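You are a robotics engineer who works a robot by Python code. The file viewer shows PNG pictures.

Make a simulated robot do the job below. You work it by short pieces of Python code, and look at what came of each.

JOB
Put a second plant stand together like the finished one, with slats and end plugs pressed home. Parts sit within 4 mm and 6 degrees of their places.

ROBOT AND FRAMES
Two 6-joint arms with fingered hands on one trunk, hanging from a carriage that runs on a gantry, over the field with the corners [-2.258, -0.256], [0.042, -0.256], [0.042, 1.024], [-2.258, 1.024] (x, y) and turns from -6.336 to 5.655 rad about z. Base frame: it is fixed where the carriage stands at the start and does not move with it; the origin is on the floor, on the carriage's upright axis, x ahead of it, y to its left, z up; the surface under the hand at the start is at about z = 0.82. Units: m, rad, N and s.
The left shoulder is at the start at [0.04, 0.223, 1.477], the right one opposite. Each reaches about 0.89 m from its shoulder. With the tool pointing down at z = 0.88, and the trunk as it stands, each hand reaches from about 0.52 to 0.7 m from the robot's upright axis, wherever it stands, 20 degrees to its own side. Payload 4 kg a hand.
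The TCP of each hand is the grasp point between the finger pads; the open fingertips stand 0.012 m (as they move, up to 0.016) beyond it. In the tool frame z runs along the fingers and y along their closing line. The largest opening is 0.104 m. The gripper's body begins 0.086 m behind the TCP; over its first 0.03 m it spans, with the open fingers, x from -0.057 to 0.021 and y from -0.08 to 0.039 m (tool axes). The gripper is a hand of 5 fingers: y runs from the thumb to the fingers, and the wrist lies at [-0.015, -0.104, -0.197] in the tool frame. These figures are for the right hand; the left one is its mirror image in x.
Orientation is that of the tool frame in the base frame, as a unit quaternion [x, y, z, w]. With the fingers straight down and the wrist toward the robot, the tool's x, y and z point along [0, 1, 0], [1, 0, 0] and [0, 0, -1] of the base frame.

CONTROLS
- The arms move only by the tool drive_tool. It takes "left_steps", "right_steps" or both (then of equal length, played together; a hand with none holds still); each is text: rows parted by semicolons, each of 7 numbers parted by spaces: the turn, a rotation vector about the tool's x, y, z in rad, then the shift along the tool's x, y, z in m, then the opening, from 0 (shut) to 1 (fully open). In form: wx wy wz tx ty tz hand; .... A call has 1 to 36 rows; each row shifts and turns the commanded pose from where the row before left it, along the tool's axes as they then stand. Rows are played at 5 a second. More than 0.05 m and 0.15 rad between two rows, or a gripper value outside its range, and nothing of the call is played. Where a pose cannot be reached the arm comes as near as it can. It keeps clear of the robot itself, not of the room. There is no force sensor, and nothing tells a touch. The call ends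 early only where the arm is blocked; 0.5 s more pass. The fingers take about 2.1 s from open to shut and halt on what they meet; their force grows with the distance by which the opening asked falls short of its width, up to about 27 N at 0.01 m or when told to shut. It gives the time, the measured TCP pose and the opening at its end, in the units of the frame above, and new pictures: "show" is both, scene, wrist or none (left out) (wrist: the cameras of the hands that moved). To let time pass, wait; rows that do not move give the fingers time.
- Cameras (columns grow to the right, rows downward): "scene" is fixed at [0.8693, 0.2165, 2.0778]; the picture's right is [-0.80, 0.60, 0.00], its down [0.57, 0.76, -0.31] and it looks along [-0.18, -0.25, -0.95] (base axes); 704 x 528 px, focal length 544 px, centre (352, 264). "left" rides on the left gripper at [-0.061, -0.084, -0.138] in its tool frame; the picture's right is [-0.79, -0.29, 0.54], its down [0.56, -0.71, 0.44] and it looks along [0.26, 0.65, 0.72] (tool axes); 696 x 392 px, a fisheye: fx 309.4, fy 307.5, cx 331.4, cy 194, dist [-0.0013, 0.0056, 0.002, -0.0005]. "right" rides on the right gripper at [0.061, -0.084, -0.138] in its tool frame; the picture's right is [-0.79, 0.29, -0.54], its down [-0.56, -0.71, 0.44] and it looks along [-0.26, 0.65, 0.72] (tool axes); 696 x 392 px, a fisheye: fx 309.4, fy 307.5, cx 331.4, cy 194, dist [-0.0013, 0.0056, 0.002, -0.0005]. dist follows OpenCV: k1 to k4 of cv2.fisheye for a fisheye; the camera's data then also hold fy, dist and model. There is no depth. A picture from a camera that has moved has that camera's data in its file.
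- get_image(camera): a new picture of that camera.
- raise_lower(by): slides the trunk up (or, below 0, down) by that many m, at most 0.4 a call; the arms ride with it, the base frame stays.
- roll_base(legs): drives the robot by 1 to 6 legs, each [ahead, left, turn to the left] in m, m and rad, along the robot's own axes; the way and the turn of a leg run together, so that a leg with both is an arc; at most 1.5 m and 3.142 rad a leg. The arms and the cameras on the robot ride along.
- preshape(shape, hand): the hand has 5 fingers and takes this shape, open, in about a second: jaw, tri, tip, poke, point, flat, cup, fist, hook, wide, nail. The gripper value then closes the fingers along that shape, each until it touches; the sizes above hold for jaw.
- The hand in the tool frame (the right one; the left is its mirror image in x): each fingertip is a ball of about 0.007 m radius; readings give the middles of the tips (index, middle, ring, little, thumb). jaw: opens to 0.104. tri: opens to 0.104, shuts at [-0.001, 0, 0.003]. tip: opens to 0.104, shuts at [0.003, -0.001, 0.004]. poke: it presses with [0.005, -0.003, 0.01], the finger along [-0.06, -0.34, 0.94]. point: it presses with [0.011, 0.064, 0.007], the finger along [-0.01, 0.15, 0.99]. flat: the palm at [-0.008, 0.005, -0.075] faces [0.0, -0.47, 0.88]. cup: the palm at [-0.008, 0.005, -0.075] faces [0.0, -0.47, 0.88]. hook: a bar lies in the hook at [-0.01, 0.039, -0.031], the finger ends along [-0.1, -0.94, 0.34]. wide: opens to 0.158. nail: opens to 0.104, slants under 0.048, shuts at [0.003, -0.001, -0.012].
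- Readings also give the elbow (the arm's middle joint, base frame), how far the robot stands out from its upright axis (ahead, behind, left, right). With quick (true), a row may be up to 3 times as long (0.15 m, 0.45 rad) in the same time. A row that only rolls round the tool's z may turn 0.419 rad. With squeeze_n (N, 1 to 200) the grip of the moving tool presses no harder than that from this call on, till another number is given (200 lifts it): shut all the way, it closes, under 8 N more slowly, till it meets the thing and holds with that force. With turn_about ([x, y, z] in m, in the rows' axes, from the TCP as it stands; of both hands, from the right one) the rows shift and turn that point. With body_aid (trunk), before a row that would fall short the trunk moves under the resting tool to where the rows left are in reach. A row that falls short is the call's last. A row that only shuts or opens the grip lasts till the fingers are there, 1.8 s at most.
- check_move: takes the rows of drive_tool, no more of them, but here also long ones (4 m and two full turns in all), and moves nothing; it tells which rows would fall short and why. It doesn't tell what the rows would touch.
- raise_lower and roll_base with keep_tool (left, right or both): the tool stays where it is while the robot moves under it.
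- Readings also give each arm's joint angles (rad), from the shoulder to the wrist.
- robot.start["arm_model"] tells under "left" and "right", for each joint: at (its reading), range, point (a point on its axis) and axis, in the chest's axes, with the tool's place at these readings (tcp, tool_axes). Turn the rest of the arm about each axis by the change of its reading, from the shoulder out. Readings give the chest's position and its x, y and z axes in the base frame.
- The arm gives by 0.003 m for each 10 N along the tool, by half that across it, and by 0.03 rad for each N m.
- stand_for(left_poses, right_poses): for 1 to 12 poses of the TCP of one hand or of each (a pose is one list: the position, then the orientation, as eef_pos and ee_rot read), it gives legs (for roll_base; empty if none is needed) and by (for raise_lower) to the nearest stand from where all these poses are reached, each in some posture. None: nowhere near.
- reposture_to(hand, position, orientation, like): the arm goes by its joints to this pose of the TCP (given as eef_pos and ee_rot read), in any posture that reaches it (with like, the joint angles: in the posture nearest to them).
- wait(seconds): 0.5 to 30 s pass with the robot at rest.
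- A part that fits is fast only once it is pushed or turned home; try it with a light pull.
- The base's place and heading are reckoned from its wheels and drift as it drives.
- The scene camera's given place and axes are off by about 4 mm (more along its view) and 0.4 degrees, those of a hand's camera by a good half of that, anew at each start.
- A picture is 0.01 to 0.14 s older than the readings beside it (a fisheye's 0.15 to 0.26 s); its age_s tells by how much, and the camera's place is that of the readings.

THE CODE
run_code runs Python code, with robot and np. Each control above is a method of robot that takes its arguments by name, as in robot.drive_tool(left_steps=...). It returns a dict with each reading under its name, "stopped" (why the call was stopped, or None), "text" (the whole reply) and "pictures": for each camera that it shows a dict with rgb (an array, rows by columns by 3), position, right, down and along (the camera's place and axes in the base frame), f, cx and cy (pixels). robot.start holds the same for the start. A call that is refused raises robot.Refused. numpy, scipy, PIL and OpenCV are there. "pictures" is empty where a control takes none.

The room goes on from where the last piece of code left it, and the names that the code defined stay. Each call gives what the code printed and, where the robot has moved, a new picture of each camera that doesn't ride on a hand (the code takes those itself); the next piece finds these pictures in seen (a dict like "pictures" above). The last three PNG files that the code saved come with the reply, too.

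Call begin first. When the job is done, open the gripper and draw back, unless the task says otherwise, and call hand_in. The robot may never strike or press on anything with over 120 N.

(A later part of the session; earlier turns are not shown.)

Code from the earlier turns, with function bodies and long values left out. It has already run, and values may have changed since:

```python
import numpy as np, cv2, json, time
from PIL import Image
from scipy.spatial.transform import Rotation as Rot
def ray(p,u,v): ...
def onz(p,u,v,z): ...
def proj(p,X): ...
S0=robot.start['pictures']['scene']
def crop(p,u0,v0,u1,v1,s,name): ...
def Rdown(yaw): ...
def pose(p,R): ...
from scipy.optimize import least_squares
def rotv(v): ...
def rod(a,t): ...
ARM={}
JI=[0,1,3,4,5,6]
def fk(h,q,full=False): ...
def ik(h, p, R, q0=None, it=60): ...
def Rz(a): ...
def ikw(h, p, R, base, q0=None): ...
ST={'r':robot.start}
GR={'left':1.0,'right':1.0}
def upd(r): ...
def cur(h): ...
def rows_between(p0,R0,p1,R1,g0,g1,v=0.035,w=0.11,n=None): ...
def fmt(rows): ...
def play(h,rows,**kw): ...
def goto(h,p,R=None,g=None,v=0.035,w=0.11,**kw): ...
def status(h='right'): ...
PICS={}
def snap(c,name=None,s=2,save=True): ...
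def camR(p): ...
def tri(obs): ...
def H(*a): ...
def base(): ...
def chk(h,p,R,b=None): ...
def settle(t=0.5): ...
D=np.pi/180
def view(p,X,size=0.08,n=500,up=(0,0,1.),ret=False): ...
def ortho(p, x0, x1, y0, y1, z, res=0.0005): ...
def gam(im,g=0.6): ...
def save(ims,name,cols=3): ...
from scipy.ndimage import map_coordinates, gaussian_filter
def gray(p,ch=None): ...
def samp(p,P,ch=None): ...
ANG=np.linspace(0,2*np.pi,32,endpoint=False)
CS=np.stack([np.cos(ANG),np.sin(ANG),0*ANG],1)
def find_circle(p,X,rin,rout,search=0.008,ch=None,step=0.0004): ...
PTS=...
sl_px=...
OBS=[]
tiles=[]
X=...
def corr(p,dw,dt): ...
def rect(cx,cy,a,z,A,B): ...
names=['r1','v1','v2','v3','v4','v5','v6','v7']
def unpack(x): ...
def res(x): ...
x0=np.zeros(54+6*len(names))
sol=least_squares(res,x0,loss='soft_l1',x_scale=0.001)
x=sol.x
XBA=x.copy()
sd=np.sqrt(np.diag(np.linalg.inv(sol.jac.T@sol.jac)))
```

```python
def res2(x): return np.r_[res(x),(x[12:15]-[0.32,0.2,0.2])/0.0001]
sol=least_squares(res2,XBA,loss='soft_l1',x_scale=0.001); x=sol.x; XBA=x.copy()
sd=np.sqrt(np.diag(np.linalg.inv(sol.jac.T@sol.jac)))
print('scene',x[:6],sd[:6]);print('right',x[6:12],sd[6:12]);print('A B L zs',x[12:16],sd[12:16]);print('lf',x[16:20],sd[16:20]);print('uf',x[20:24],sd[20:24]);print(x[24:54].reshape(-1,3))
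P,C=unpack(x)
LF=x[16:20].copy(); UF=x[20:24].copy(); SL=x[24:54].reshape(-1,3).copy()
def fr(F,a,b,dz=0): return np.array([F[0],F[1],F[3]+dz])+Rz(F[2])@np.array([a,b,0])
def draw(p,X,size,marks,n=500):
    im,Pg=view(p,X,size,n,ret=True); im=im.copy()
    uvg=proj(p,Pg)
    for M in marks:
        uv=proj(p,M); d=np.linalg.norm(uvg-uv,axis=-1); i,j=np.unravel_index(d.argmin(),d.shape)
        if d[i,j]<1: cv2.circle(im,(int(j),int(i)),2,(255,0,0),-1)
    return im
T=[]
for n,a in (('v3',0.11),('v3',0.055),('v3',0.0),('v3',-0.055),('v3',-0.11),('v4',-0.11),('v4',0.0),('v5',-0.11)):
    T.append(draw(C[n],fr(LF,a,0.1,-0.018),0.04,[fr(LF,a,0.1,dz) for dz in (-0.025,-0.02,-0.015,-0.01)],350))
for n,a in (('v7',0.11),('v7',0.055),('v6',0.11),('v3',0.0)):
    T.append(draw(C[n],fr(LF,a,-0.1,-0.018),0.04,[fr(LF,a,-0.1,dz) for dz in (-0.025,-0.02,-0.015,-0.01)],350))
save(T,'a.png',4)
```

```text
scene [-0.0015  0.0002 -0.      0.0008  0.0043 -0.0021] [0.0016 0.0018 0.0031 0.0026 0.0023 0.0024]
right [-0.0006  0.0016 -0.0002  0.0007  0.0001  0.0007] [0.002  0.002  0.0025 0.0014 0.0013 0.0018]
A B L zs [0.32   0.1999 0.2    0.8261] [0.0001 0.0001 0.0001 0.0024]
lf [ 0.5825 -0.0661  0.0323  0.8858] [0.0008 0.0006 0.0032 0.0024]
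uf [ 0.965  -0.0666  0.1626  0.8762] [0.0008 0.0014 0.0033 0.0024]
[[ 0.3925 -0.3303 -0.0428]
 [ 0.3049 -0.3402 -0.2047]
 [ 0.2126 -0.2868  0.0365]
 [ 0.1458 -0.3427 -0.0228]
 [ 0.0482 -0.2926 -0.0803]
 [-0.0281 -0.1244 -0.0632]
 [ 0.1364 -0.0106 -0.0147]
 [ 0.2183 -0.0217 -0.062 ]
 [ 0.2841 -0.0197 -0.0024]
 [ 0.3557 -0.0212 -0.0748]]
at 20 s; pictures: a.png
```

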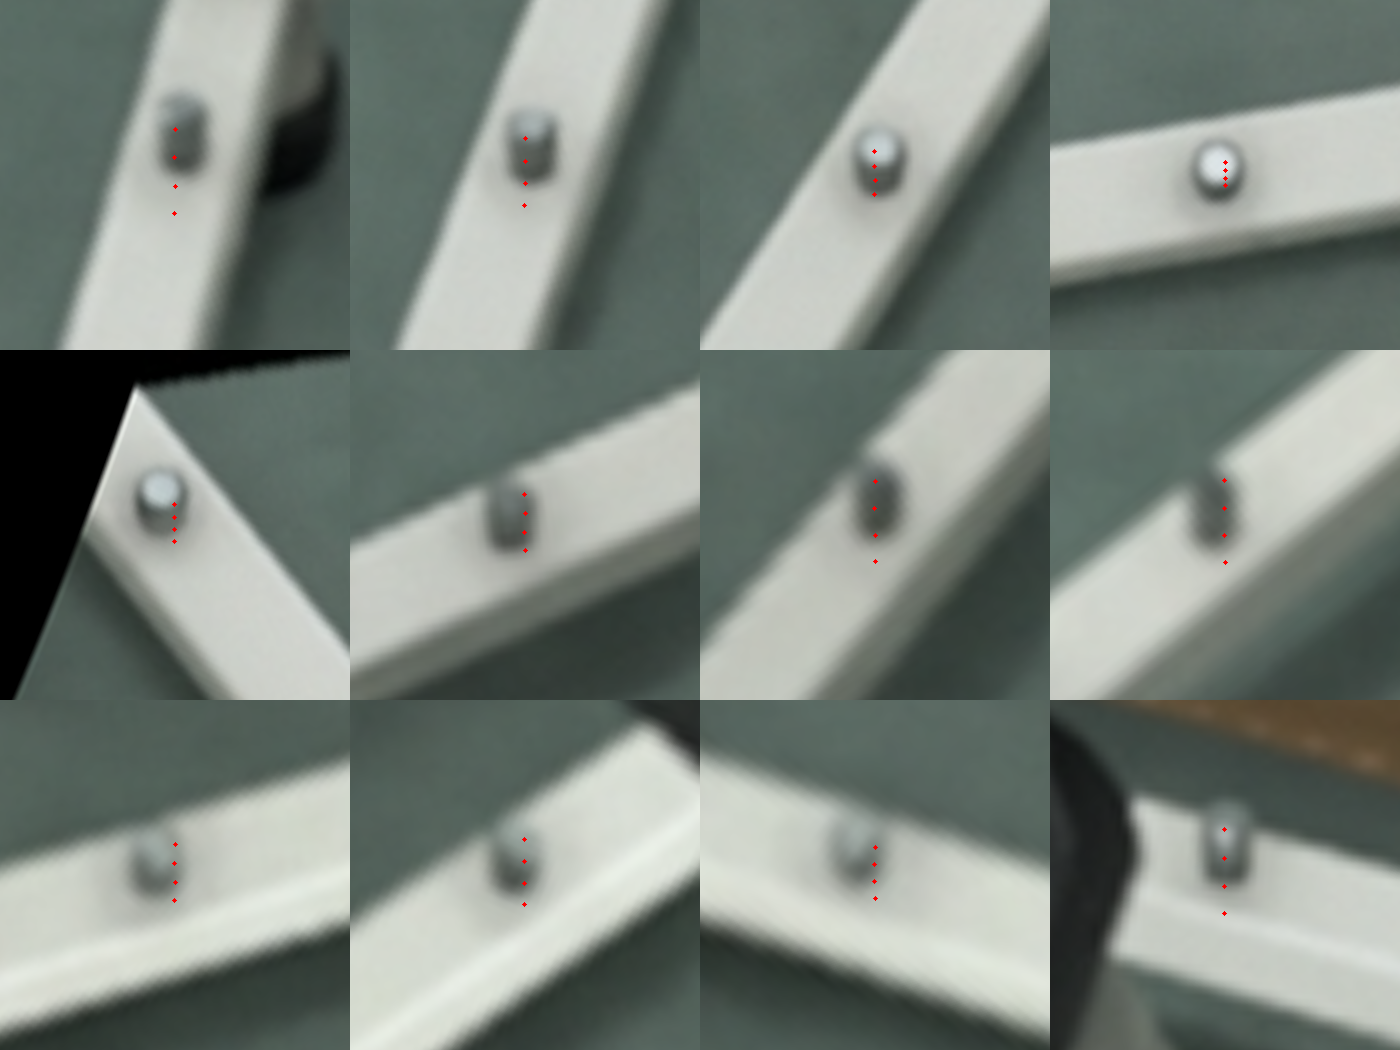

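```python
MNT={}
def orth(R):
    U,_,Vt=np.linalg.svd(R); return U@Vt
r0=robot.start
Rm=orth(np.mean([PICS[n]['R'].T@camR(PICS[n]) for n in names],0)); print(Rm)
MNT['right']=(np.array([0.061,-0.084,-0.138]),Rm)
Mx=np.diag([-1.,1,1]); MNT['left']=(np.array([-0.061,-0.084,-0.138]),Mx@Rm@Mx)
print(MNT['left'][1])
def campose(h,p,R):
    t,Rm=MNT[h]; Rc=R@Rm
    return dict(position=p+R@t,right=Rc[:,0],down=Rc[:,1],along=Rc[:,2],f=309.4,fy=307.5,cx=331.4,cy=194.,dist=np.array([-0.0013,0.0056,0.002,-0.0005]),model='fisheye')
def look_search(h,campos,target,b,uv=None,q0=None,mintip=0.9,n=12,seed=0):
    rng=np.random.default_rng(seed); m=ARM[h]; Rb=Rz(b[2]); c=np.array([b[0],b[1],b[3]])
    if uv is None: uv=(470,190) if h=='left' else (190,190)
    def f(v):
        q=np.zeros(7); q[JI]=v; p,R=fk(h,q); p=Rb@p+c; R=Rb@R; cam=campose(h,p,R)
        return np.r_[(cam['position']-campos)/0.02,(proj(cam,target)-uv)/40,max(0,mintip-p[2])/0.005,(v-m['at'][JI])*0.3]
    out=[]
    for i in range(n):
        lo,hi=m['rng'][JI,0]+0.2,m['rng'][JI,1]-0.2; lo[2]=0.45
        v0=np.clip(m['at'][JI]+rng.normal(0,0.5,6)*(i>0),lo+1e-3,hi-1e-3)
        s=least_squares(f,v0,bounds=(lo,hi)); q=np.zeros(7); q[JI]=s.x; p,R=fk(h,q); out.append((s.cost,q,Rb@p+c,Rb@R))
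    out.sort(key=lambda t:t[0]); return out[0]
for cp,tg in [((0.55,0.18,1.1),(0.55,-0.1,1.1)),((0.58,0.2,0.93),(0.58,0.03,0.88)),((0.58,0.15,1.0),(0.58,0.03,0.88))]:
    c,q,p,R=look_search('left',np.array(cp),np.array(tg),base())
    cam=campose('left',p,R); print(round(c,2),q,'tcp',p,'z',R[:,2],'y',R[:,1],'cam',cam['position'],proj(cam,tg))
```

```text
[[-0.7885 -0.5584 -0.2577]
 [ 0.2887 -0.706   0.6467]
 [-0.543   0.4355  0.7179]]
[[-0.7885  0.5584  0.2577]
 [-0.2887 -0.706   0.6467]
 [ 0.543   0.4355  0.7179]]
2.7 [ 0.8882 -0.2014  0.      0.45    1.7851 -1.2917 -1.497 ] tcp [0.6447 0.0567 1.0838] z [-0.0694 -0.9402 -0.3334] y [ 0.3669 -0.3348  0.8679] cam [0.5669 0.2108 1.0793] [493.2821 213.8891]
1.9 [ 0.7771 -0.2014  0.      0.45    1.5743 -1.3249 -2.802 ] tcp [0.6311 0.0712 0.9707] z [ 0.533  -0.7766 -0.3357] y [-0.5585 -0.621   0.5499] cam [0.5657 0.2241 0.9242] [501.54   174.3075]
6.77 [ 0.515  -0.2014  0.      0.45   -2.6623 -1.6288  2.802 ] tcp [0.6625 0.3555 1.0859] z [0.8486 0.5105 0.139 ] y [-0.2832  0.2163  0.9344] cam [0.5965 0.2161 1.0083] [474.1261 183.481 ]
at 20 s; pictures: none, as the robot has not moved
```

```python
goto('right',(0.60,-0.10,1.06),Rdown(-30*D))
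goto('right',(0.56,-0.08,1.04),Rdown(0))
c,q,p,R=look_search('left',np.array((0.55,0.30,1.05)),np.array((0.55,-0.08,1.05)),base())
cam=campose('left',p,R); print(round(c,2),q,'tcp',p,'z',R[:,2],'y',R[:,1],'cam',cam['position'])
r=upd(robot.reposture_to(hand='left',position=[float(v) for v in p],orientation=[float(v) for v in Rot.from_matrix(R).as_quat()],like=[float(v) for v in q]))
status('left'); settle(); snap('left','l1')
```

```text
goto off by [-0.0008  0.0022  0.0022] 0.007212160412077982
0.06 [ 0.3743 -0.1264  0.      1.1412  1.2989 -1.3963  0.2759] tcp [0.5339 0.147  0.9716] z [-0.4779 -0.8771  0.0484] y [ 0.8211 -0.4656 -0.3301] cam [0.5499 0.3    1.0502]
t 25.4 left [0.5339 0.1465 0.9717] z [-0.4797 -0.8759  0.0523] y [ 0.8196 -0.4685 -0.3297] open 0.1035 q [0.374, -0.127, 0.0, 1.141, 1.3, -1.398, 0.278] base [0.0426, 0.2019, 0.0] chest [0.0408, 0.2016, 1.397]
at 26 s; pictures: scene, l1.png
```

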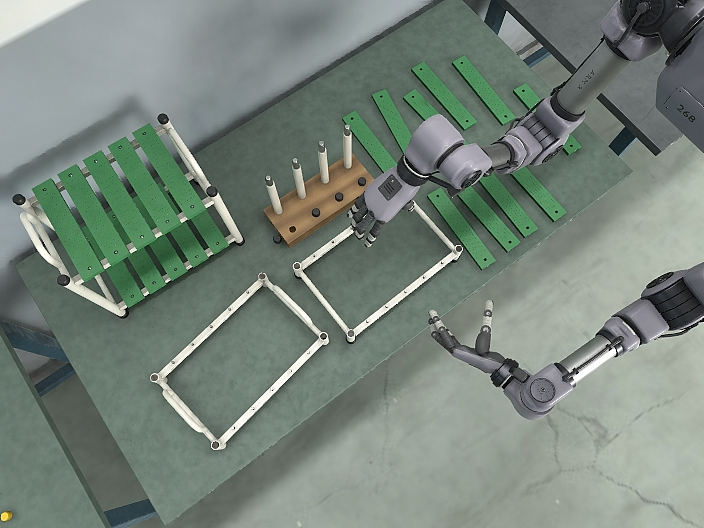

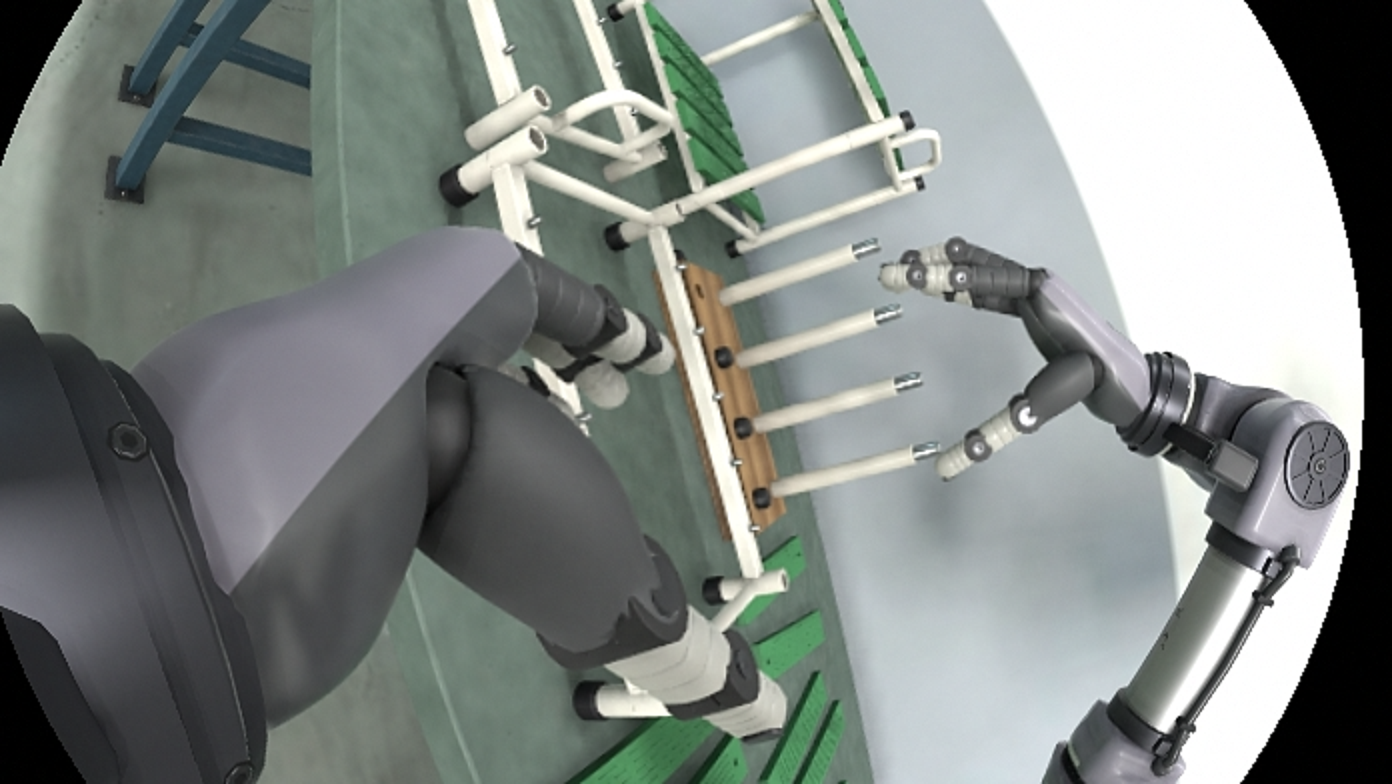

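```python
def grip(h,g,n=1,**kw):
    return play(h,[[0,0,0,0,0,0,g]]*n,**kw)
def planeview(p,O,ex,ey,w,hh,res=0.0004,grid=0.01):
    us=np.arange(-w/2,w/2,res)+res/2; vs=np.arange(-hh/2,hh/2,res)+res/2
    Pg=np.array(O)+us[None,:,None]*np.array(ex)+vs[:,None,None]*np.array(ey)
    uv=proj(p,Pg).astype(np.float32)-0.5
    im=cv2.remap(p['rgb'],uv[...,0],uv[...,1],cv2.INTER_CUBIC)
    if grid:
        for a in np.arange(-int(w/2/grid),int(w/2/grid)+1):
            for b in np.arange(-int(hh/2/grid),int(hh/2/grid)+1):
                cv2.circle(im,(int((a*grid+w/2)/res),int((b*grid+hh/2)/res)),2 if a==0 and b==0 else 1,(255,0,0) if a==0 or b==0 else (255,255,0),-1)
    return im
T=[]
def prof(lbl):
    settle(); q=snap('left'); p,R=cur('right'); im=planeview(q,p-0.04*R[:,2],-R[:,1],R[:,2],0.18,0.14); cv2.putText(im,lbl+' %.3f'%ST['r']['right_opening'],(5,20),0,0.7,(0,0,255),2); T.append(im)
    print(lbl,ST['r']['right_opening'],ST['r']['right_fingertips'])
for g in (0.55,0.38,0.0):
    grip('right',g); prof('jaw')
for sh,gs in (('tri',(0.38,0.17)),('nail',(0.46,0.38,0.17)),('poke',(None,))):
    upd(robot.preshape(shape=sh,hand='right')); GR['right']=1.0
    for g in gs:
        if g is not None: grip('right',g)
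        prof(sh)
save(T,'a.png',3)
upd(robot.preshape(shape='jaw',hand='right')); GR['right']=1.0
```

```text
jaw 0.0578 [[0.009, 0.0359, 0.004], [-0.0098, 0.0368, 0.0046], [-0.0294, 0.0364, 0.0], [-0.0511, 0.036, -0.0116], [-0.0002, -0.0358, 0.0028]]
jaw 0.0399 [[0.0085, 0.0266, 0.0041], [-0.0094, 0.0273, 0.0038], [-0.0276, 0.0268, 0.0009], [-0.049, 0.028, -0.0118], [-0.0003, -0.0279, 0.0032]]
jaw 0.0001 [[0.0063, 0.0039, 0.0038], [-0.0103, 0.0024, 0.0029], [-0.0253, 0.0033, -0.0001], [-0.0441, 0.0044, -0.0122], [-0.0013, -0.0017, 0.0005]]
tri 0.0407 [[0.008, 0.0263, 0.004], [-0.0105, 0.027, 0.0033], [-0.0256, -0.0072, -0.0545], [-0.0424, -0.0098, -0.0615], [0.0, -0.0274, 0.0027]]
tri 0.0172 [[0.007, 0.0168, 0.0042], [-0.0101, 0.0164, 0.0042], [-0.0256, -0.0072, -0.0545], [-0.0424, -0.0098, -0.0615], [-0.0004, -0.0166, 0.0028]]
nail 0.0475 [[0.0081, 0.0308, -0.0121], [-0.0101, -0.0029, -0.0469], [-0.0257, -0.007, -0.0557], [-0.0418, -0.0103, -0.0622], [0.0003, -0.0315, -0.0126]]
nail 0.0389 [[0.0081, 0.0257, -0.0122], [-0.01, -0.0037, -0.0474], [-0.0259, -0.0065, -0.0551], [-0.0421, -0.0096, -0.0604], [0.0006, -0.0276, -0.0126]]
nail 0.0148 [[0.0072, 0.0148, -0.0121], [-0.01, -0.0037, -0.0474], [-0.0259, -0.0065, -0.0551], [-0.0421, -0.01, -0.0623], [-0.0001, -0.0161, -0.0123]]
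poke 0.0 [[0.0057, -0.001, 0.003], [-0.0096, -0.0032, -0.0472], [-0.0257, -0.007, -0.0548], [-0.0417, -0.0095, -0.0613], [0.0067, -0.0027, -0.0395]]
at 47 s; pictures: scene, a.png
```

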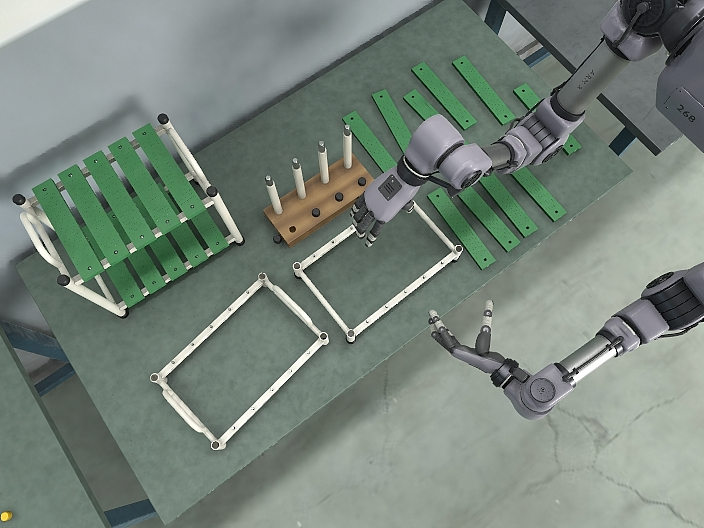

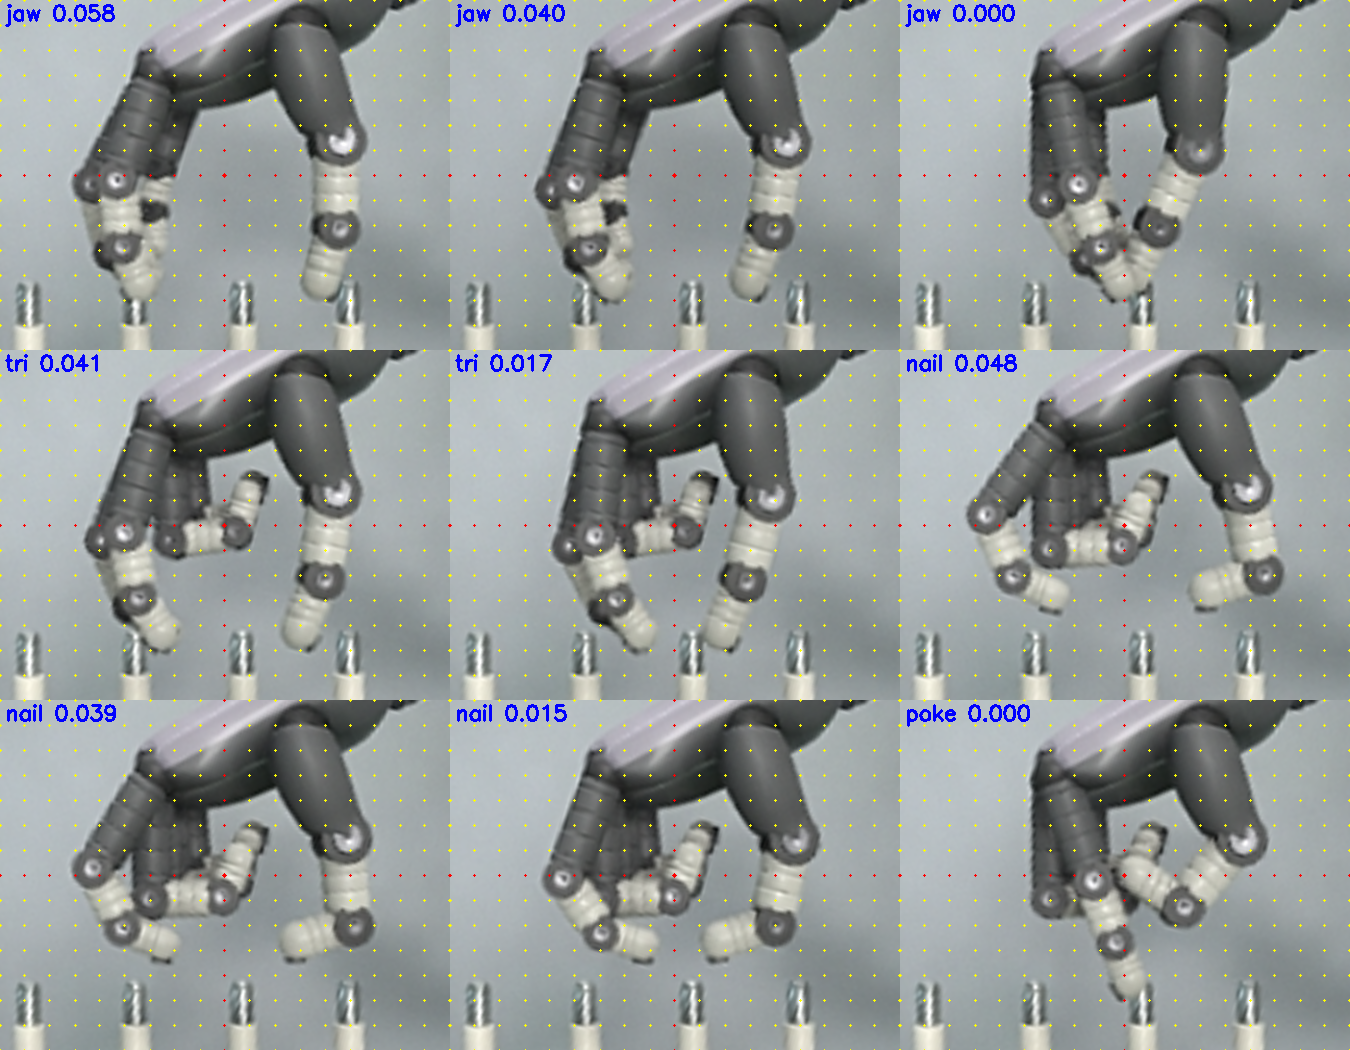

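```python
CAL={'right':(XBA[6:9].copy(),XBA[9:12].copy()),'scene':(XBA[0:3].copy(),XBA[3:6].copy()),'left':(np.zeros(3),np.zeros(3))}
def shot(c,name=None,save_=False):
    q=snap(c); q=corr(q,*CAL[c]); q['cam']=c
    if name:
        PICS[name]=q
        if save_:
            im=Image.fromarray(q['rgb']); im.resize((im.width*2,im.height*2),Image.BICUBIC).save(name+'.png')
    return q
def base_to(x,y,hd=0.0,**kw):
    b=base(); d=Rz(b[2]).T@np.array([x-b[0],y-b[1],0]); legs=[]
    if np.hypot(d[0],d[1])>0.003: legs.append([float(d[0]),float(d[1]),0.0])
    if abs(hd-b[2])>0.01: legs.append([0.0,0.0,float(hd-b[2])])
    if legs: return upd(robot.roll_base(legs=legs,**kw))
upd(robot.preshape(shape='tri',hand='right')); GR['right']=1.0
base_to(-0.40,0.27); status(); status('left')
s=SL[6]
print(chk('right',(s[0],s[1],0.83),Rdown(s[2])))
goto('right',(s[0],s[1],0.90),Rdown(s[2]),g=0.55); settle(); status()
shot('right','p1',True); shot('left','pl1',True);
```

```text
t 51.5 right [ 0.1086 -0.0105  1.0427] z [ 0.0042  0.0043 -1.    ] y [1.     0.0056 0.0043] open 0.0989 q [0.243, 0.037, 0.0, 2.0, 0.04, -1.593, 0.014] base [-0.4098, 0.2669, 0.001] chest [-0.4101, 0.2693, 1.3975]
t 51.5 left [0.0825 0.2151 0.9707] z [-0.4774 -0.8773  0.0491] y [ 0.8209 -0.4652 -0.3313] open 0.1035 q [0.374, -0.126, 0.0, 1.143, 1.299, -1.398, 0.278] base [-0.4098, 0.2669, 0.001] chest [-0.4101, 0.2693, 1.3975]
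err 0.0000 marg 0.42 sv 0.107 q [ 0.19  0.02  0.    1.36  0.01 -0.9   0.01] elbow [-0.276  0.04   1.065] wrist [ 0.032 -0.024  1.027]
t 53.4 right [ 0.1362 -0.0108  0.899 ] z [ 0.      0.0028 -1.    ] y [ 0.9999 -0.017  -0.    ] open 0.057 q [0.188, 0.019, 0.0, 1.578, 0.009, -1.122, 0.019] base [-0.4103, 0.267, 0.001] chest [-0.4105, 0.2693, 1.3975]
at 53 s; pictures: scene, p1.png, pl1.png
```

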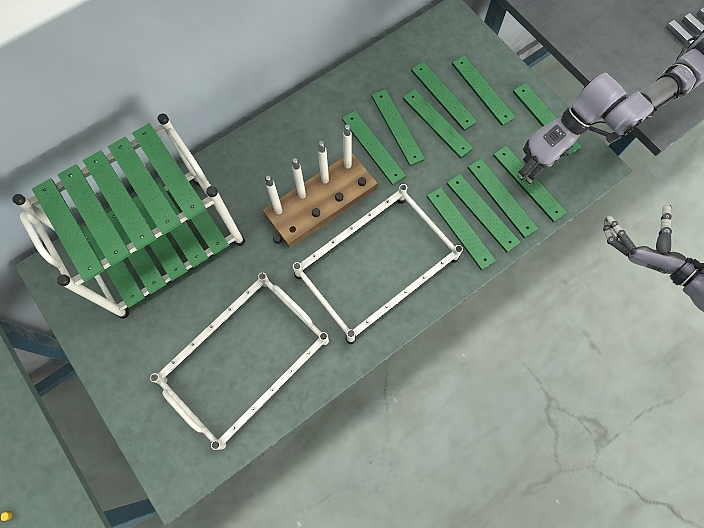

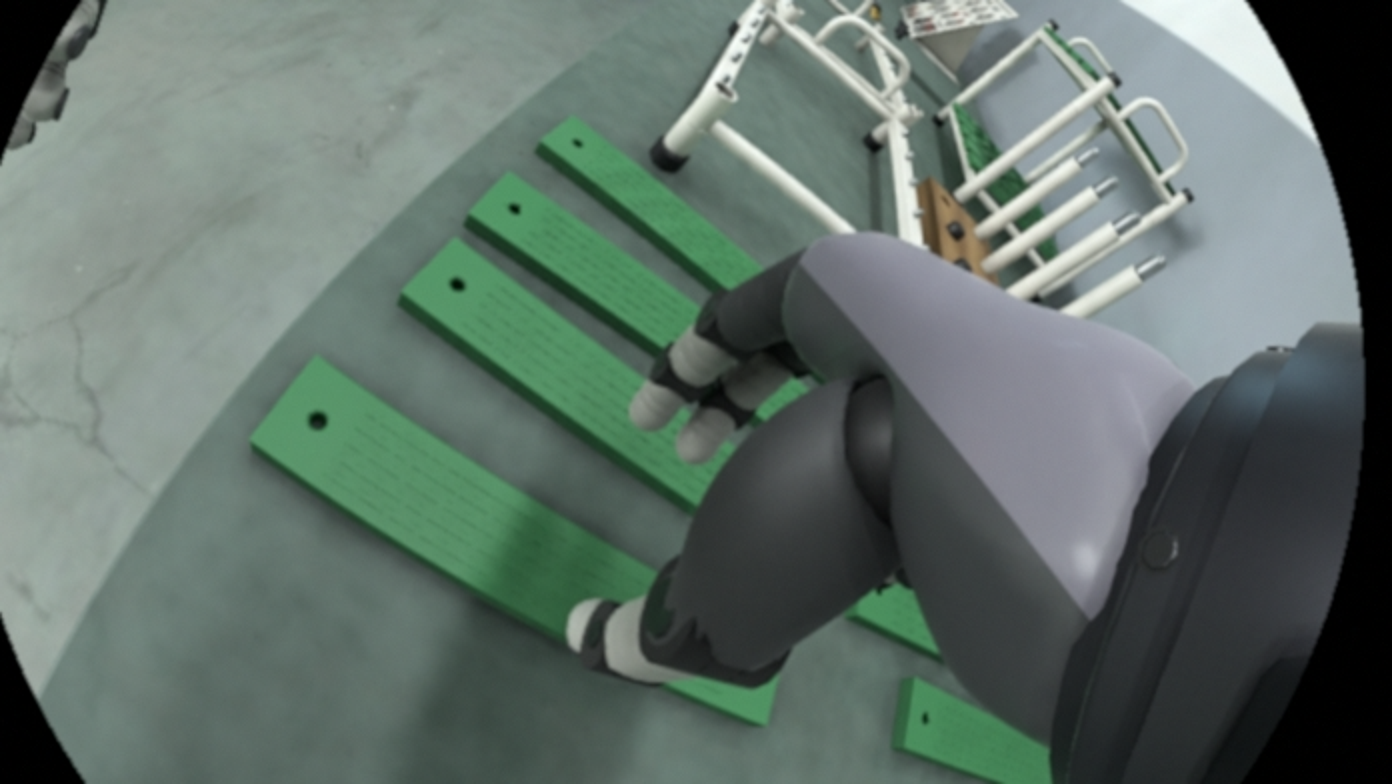

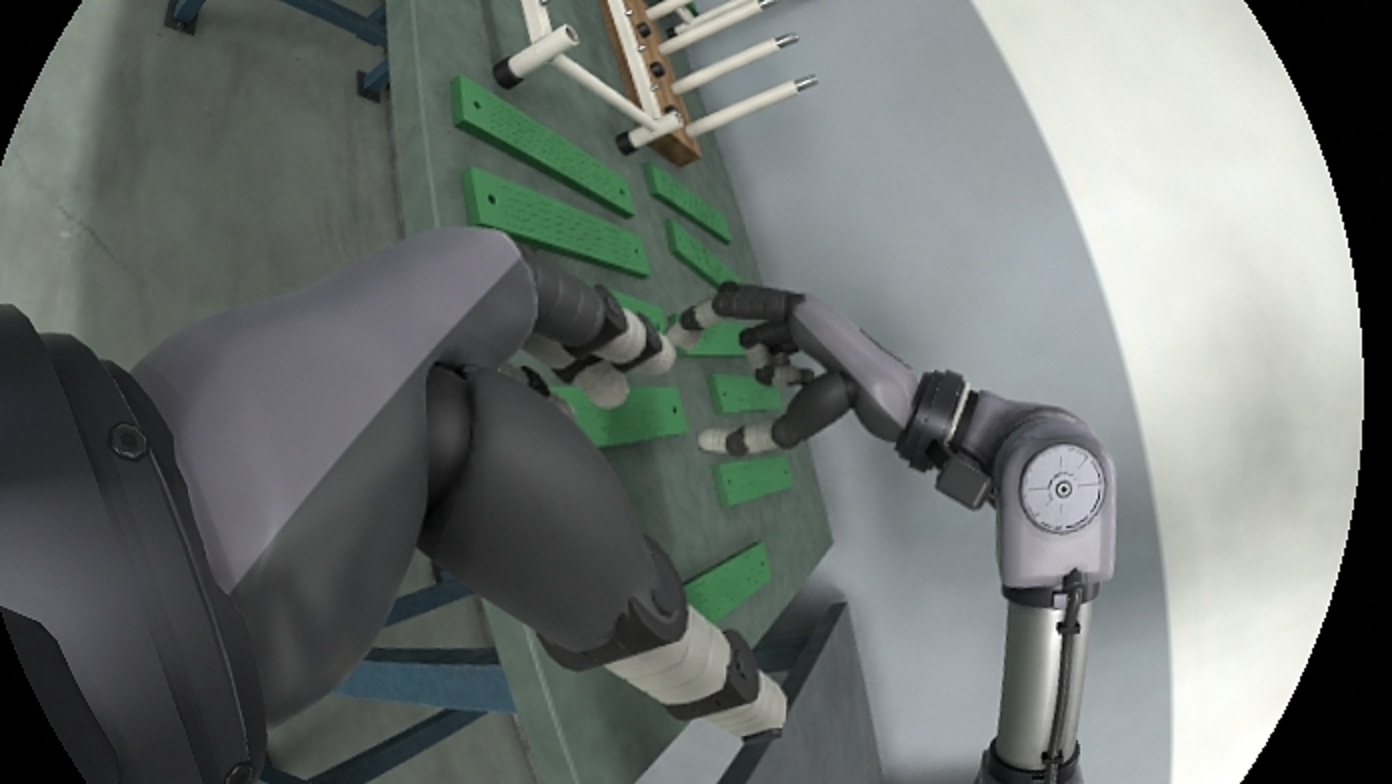

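```python
def repost(h,p,R,q):
    return upd(robot.reposture_to(hand=h,position=[float(v) for v in p],orientation=[float(v) for v in Rot.from_matrix(R).as_quat()],like=[float(v) for v in q]))
b=base()
c,q,p,R=look_search('left',np.array((b[0]+0.55,b[1]+0.08,1.02)),np.array((b[0]+0.55,b[1]-0.2,0.86)),b,uv=(470,180),mintip=0.96)
cam=campose('left',p,R); print(round(c,2),q,'tcp',p,'z',R[:,2],'y',R[:,1],'cam',cam['position'],proj(cam,(b[0]+0.55,b[1]-0.2,0.86)))
goto('left',p,R); status('left'); settle(); shot('left','pl1',True)
s=SL[6]; Rs=Rz(s[2])
a=planeview(PICS['p1'],(s[0],s[1],0.8261),-Rs[:,1],-Rs[:,0],0.28,0.08,0.0002)
a2=planeview(PICS['pl1'],(s[0],s[1],0.8261),-Rs[:,1],-Rs[:,0],0.28,0.08,0.0002)
s=SL[9]; Rs=Rz(s[2])
a3=planeview(C['v5'],(s[0],s[1],0.8261),-Rs[:,1],-Rs[:,0],0.28,0.08,0.0002)
save([a,a2,a3],'a.png',1)
```

```text
0.24 [ 0.8268 -0.1936  0.      0.6632  1.0852 -1.2977 -1.8527] tcp [0.2176 0.2058 0.9673] z [ 0.2431 -0.5212 -0.818 ] y [-0.1477 -0.8534  0.4999] cam [0.138  0.3494 1.0209] [470.4716 178.6064]
t 58.0 left [0.217  0.2051 0.9683] z [ 0.242  -0.5233 -0.817 ] y [-0.1486 -0.8521  0.5018] open 0.1035 q [0.829, -0.194, 0.0, 0.663, 1.087, -1.302, -1.852] base [-0.4103, 0.267, 0.001] chest [-0.4103, 0.2693, 1.3975]
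at 59 s; pictures: scene, pl1.png, a.png
```

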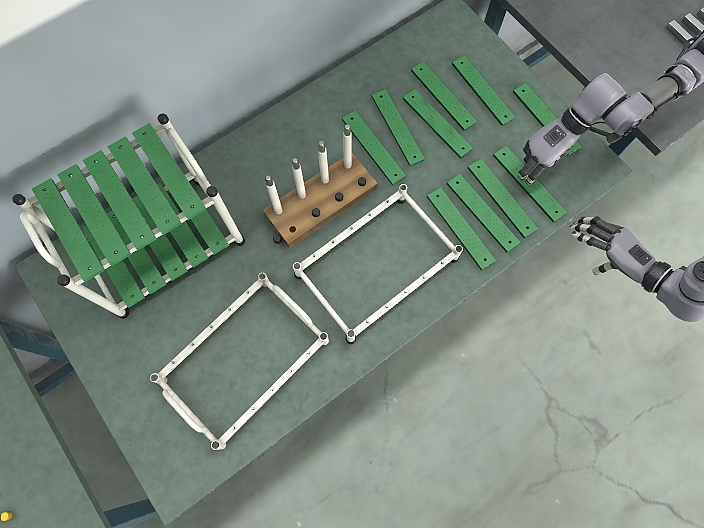

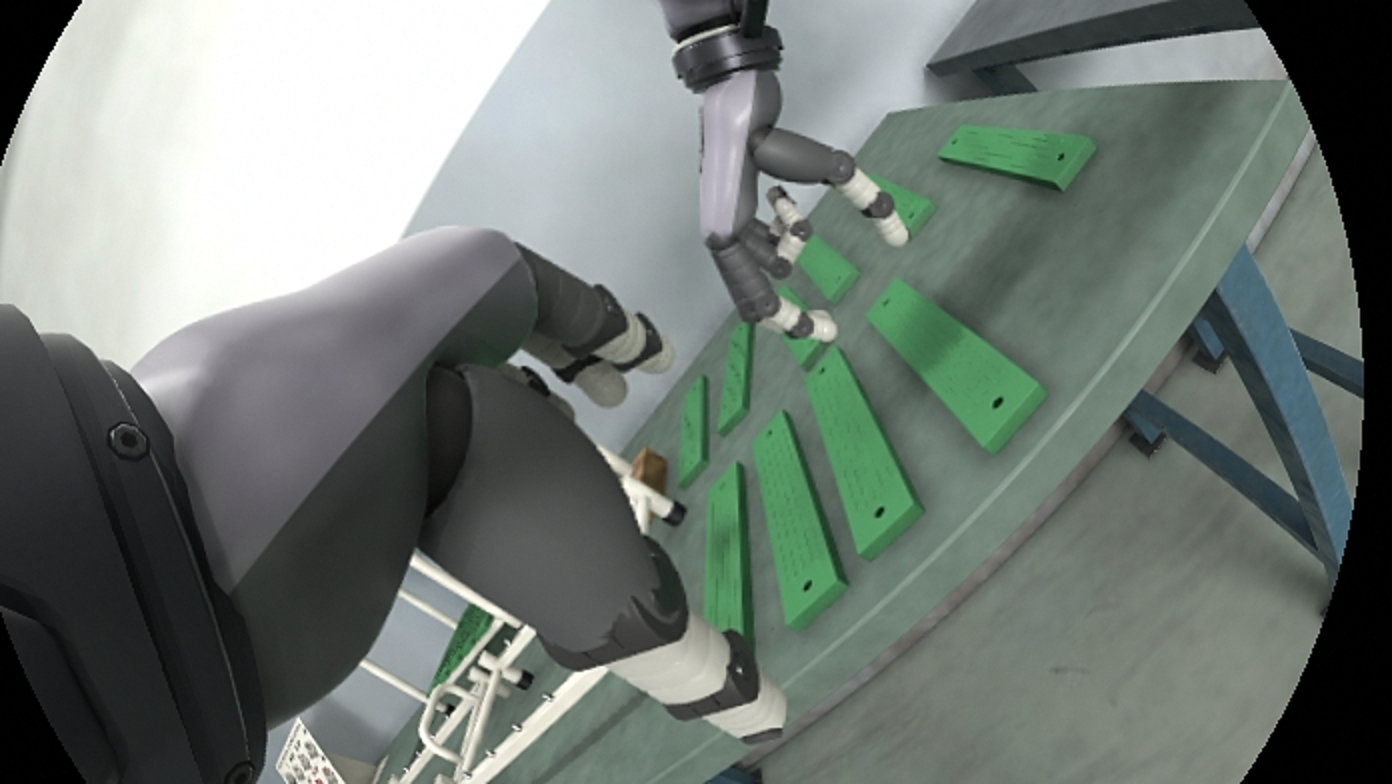

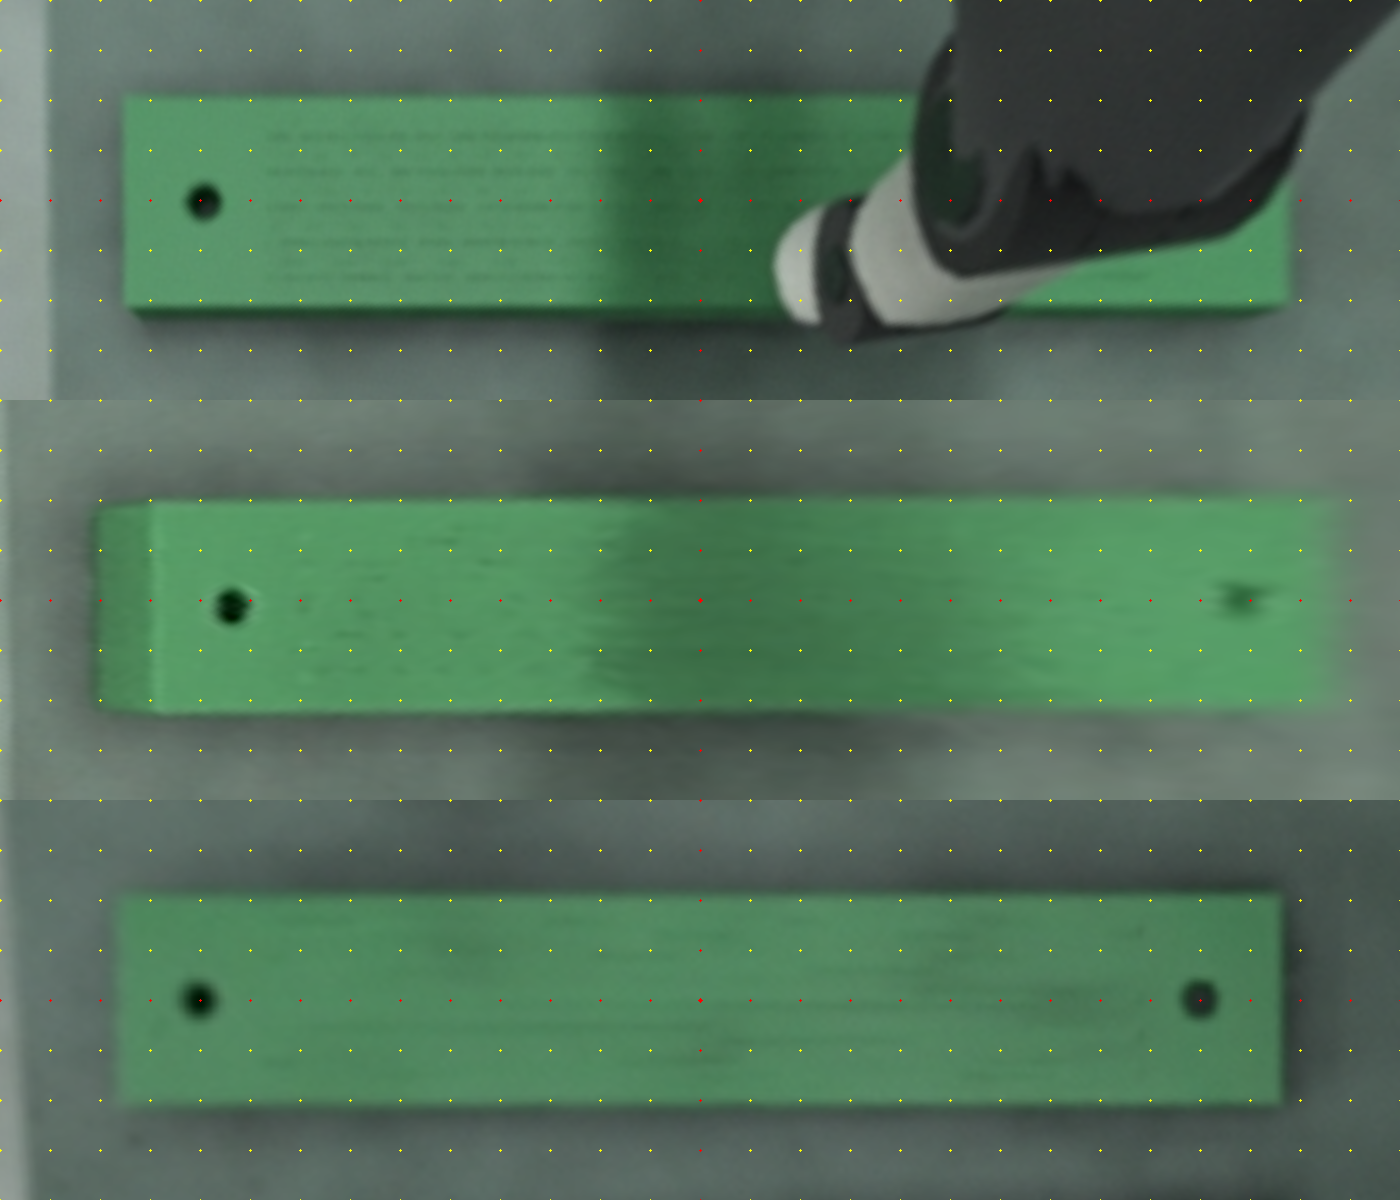

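```python
def rel(h,dp=(0,0,0),dw=(0,0,0),g=None,n=None,v=0.01,w=0.05,hold=0,**kw):
    # shift dp and turn dw, both in base axes, of the commanded pose
    p0,R0=cur(h); g=GR[h] if g is None else g
    rows=rows_between(p0,R0,p0+np.array(dp,float),rotv(np.array(dw,float))@R0,GR[h],g,v,w,n)+[[0,0,0,0,0,0,g]]*hold
    return play(h,rows,**kw)
def fkw(h):
    r=ST['r']; p,R=fk(h,r[h+'_joint angles']); A=np.array(r['chest axes']).T
    return A@p+np.array(r['chest position']),A@R
s=SL[6]
goto('right',(s[0],s[1]-0.001,0.842),Rdown(s[2]),v=0.02); settle()
print(cur('right')[0],fkw('right')[0],ST['r']['right_fingertips'])
for i in range(9):
    rel('right',(0,0,-0.002)); 
    ft=np.array(ST['r']['right_fingertips'])
    print(i,cur('right')[0],fkw('right')[0],ft[[0,1,4]].ravel(),ST['r']['right_joint angles'])
    if i in (3,5,7): shot('left','t%d'%i)
save([view(PICS['t%d'%i],(s[0],s[1],0.835),0.12) for i in (3,5,7)],'a.png')
```

```text
[ 0.1345 -0.0126  0.842 ] [ 0.1354 -0.0117  0.8429] [[0.0086, 0.036, 0.0047], [-0.0099, 0.0351, 0.0042], [-0.0264, -0.0071, -0.0553], [-0.0422, -0.0101, -0.0624], [-0.0004, -0.0368, 0.0029]]
0 [ 0.1347 -0.0112  0.8394] [ 0.1352 -0.0117  0.8407] [ 0.0086  0.036   0.0047 -0.0099  0.0351  0.0042 -0.0004 -0.0368  0.0029] [0.183, 0.021, 0.0, 1.398, 0.012, -0.937, 0.017]
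1 [ 0.1364 -0.0118  0.8382] [ 0.1358 -0.0108  0.8388] [ 0.0086  0.036   0.0047 -0.0099  0.0351  0.0042 -0.0004 -0.0368  0.0029] [0.185, 0.019, 0.0, 1.389, 0.01, -0.93, 0.017]
2 [ 0.135  -0.013   0.8369] [ 0.1361 -0.0129  0.8374] [ 0.0086  0.036   0.0047 -0.0099  0.0351  0.0042 -0.0004 -0.0368  0.0029] [0.187, 0.023, 0.0, 1.382, 0.014, -0.925, 0.017]
3 [ 0.1358 -0.0109  0.8344] [ 0.136  -0.0109  0.8352] [ 0.0086  0.036   0.0047 -0.0099  0.0351  0.0042 -0.0004 -0.0368  0.0029] [0.187, 0.019, 0.0, 1.375, 0.01, -0.918, 0.017]
4 [ 0.1356 -0.0115  0.8327] [ 0.1357 -0.011   0.833 ] [ 0.0086  0.036   0.0047 -0.0099  0.0351  0.0042 -0.0004 -0.0368  0.0029] [0.187, 0.019, 0.0, 1.368, 0.01, -0.911, 0.017]
5 [ 0.1358 -0.0112  0.8322] [ 0.1361 -0.0105  0.8326] [ 0.0086  0.036   0.0047 -0.0099  0.0351  0.0042 -0.0004 -0.0368  0.0029] [0.185, 0.017, 0.0, 1.367, 0.007, -0.904, 0.017]
6 [ 0.1363 -0.0105  0.8312] [ 0.1368 -0.0104  0.8328] [ 0.0086  0.036   0.0047 -0.0099  0.0351  0.0042 -0.0001 -0.0368  0.0025] [0.187, 0.017, 0.0, 1.365, 0.009, -0.904, 0.009]
7 [ 0.1378 -0.0119  0.8312] [ 0.137  -0.0108  0.8324] [ 0.0096  0.0353  0.0032 -0.0099  0.0351  0.0042 -0.0001 -0.0368  0.0025] [0.187, 0.017, 0.0, 1.363, 0.007, -0.901, 0.009]
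8 [ 0.1382 -0.0108  0.8317] [ 0.1378 -0.0108  0.8326] [ 0.0096  0.0353  0.0032 -0.01    0.0342  0.0037 -0.0002 -0.037   0.0033] [0.19, 0.016, 0.0, 1.36, 0.005, -0.904, 0.01]
at 65 s; pictures: scene, a.png
```

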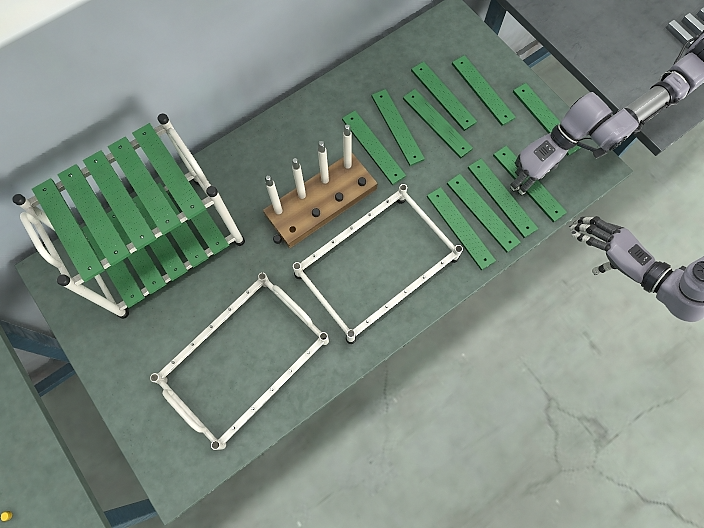

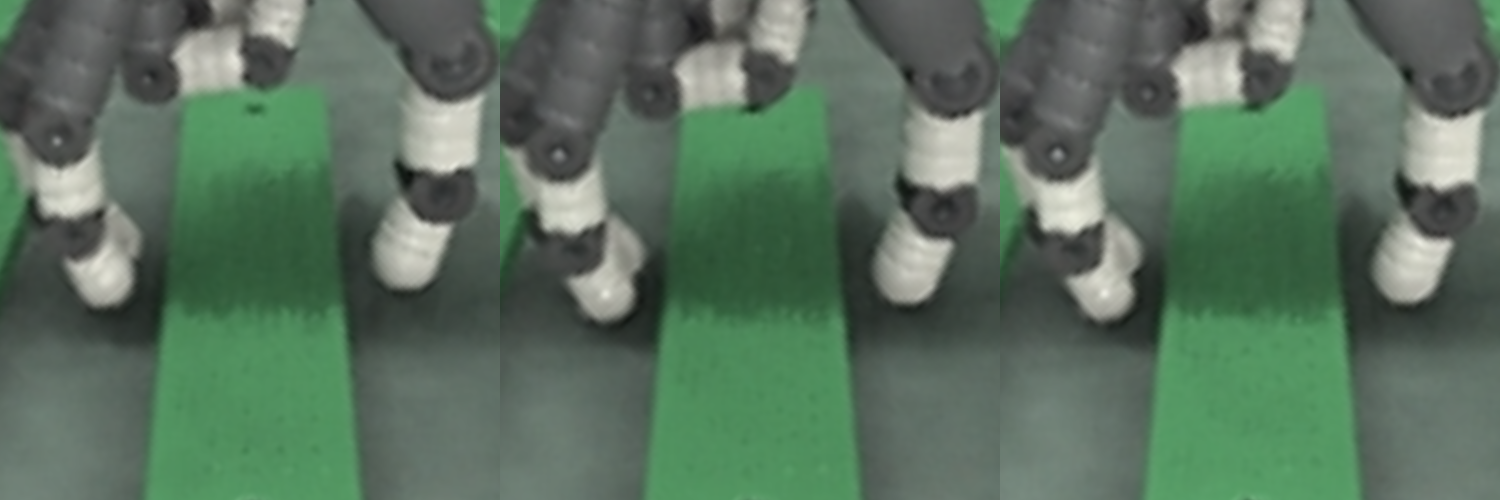

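```python
rel('right',(0,0,0.0085)); settle(); print(cur('right')[0],fkw('right')[0])
shot('right','g0')
r=grip('right',0.0,squeeze_n=15); settle(); print(r['right_opening'],ST['r']['right_fingertips'],fkw('right')[0])
shot('right','g1'); shot('left','gl1')
rel('right',(0,0,0.07),v=0.015); settle(); print(ST['r']['right_opening'],ST['r']['right_fingertips'],fkw('right')[0])
shot('right','g2',True); shot('left','gl2',True)
save([PICS['g0']['rgb'],PICS['g1']['rgb'],PICS['gl1']['rgb']],'a.png',2)
```

```text
[ 0.1362 -0.0112  0.8333] [ 0.1355 -0.0116  0.8329]
0.0375 [[0.0083, 0.0241, 0.0037], [-0.0091, 0.0247, 0.0048], [-0.025, -0.0067, -0.0619], [-0.0413, -0.01, -0.0669], [-0.0002, -0.0274, 0.0035]] [ 0.1355 -0.0116  0.8329]
0.0354 [[0.0083, 0.0241, 0.0037], [-0.0091, 0.0247, 0.0048], [-0.028, -0.005, -0.0652], [-0.0429, -0.0074, -0.0698], [-0.0002, -0.0274, 0.0035]] [ 0.1361 -0.0126  0.905 ]
at 71 s; pictures: scene, g2.png, gl2.png, a.png
```

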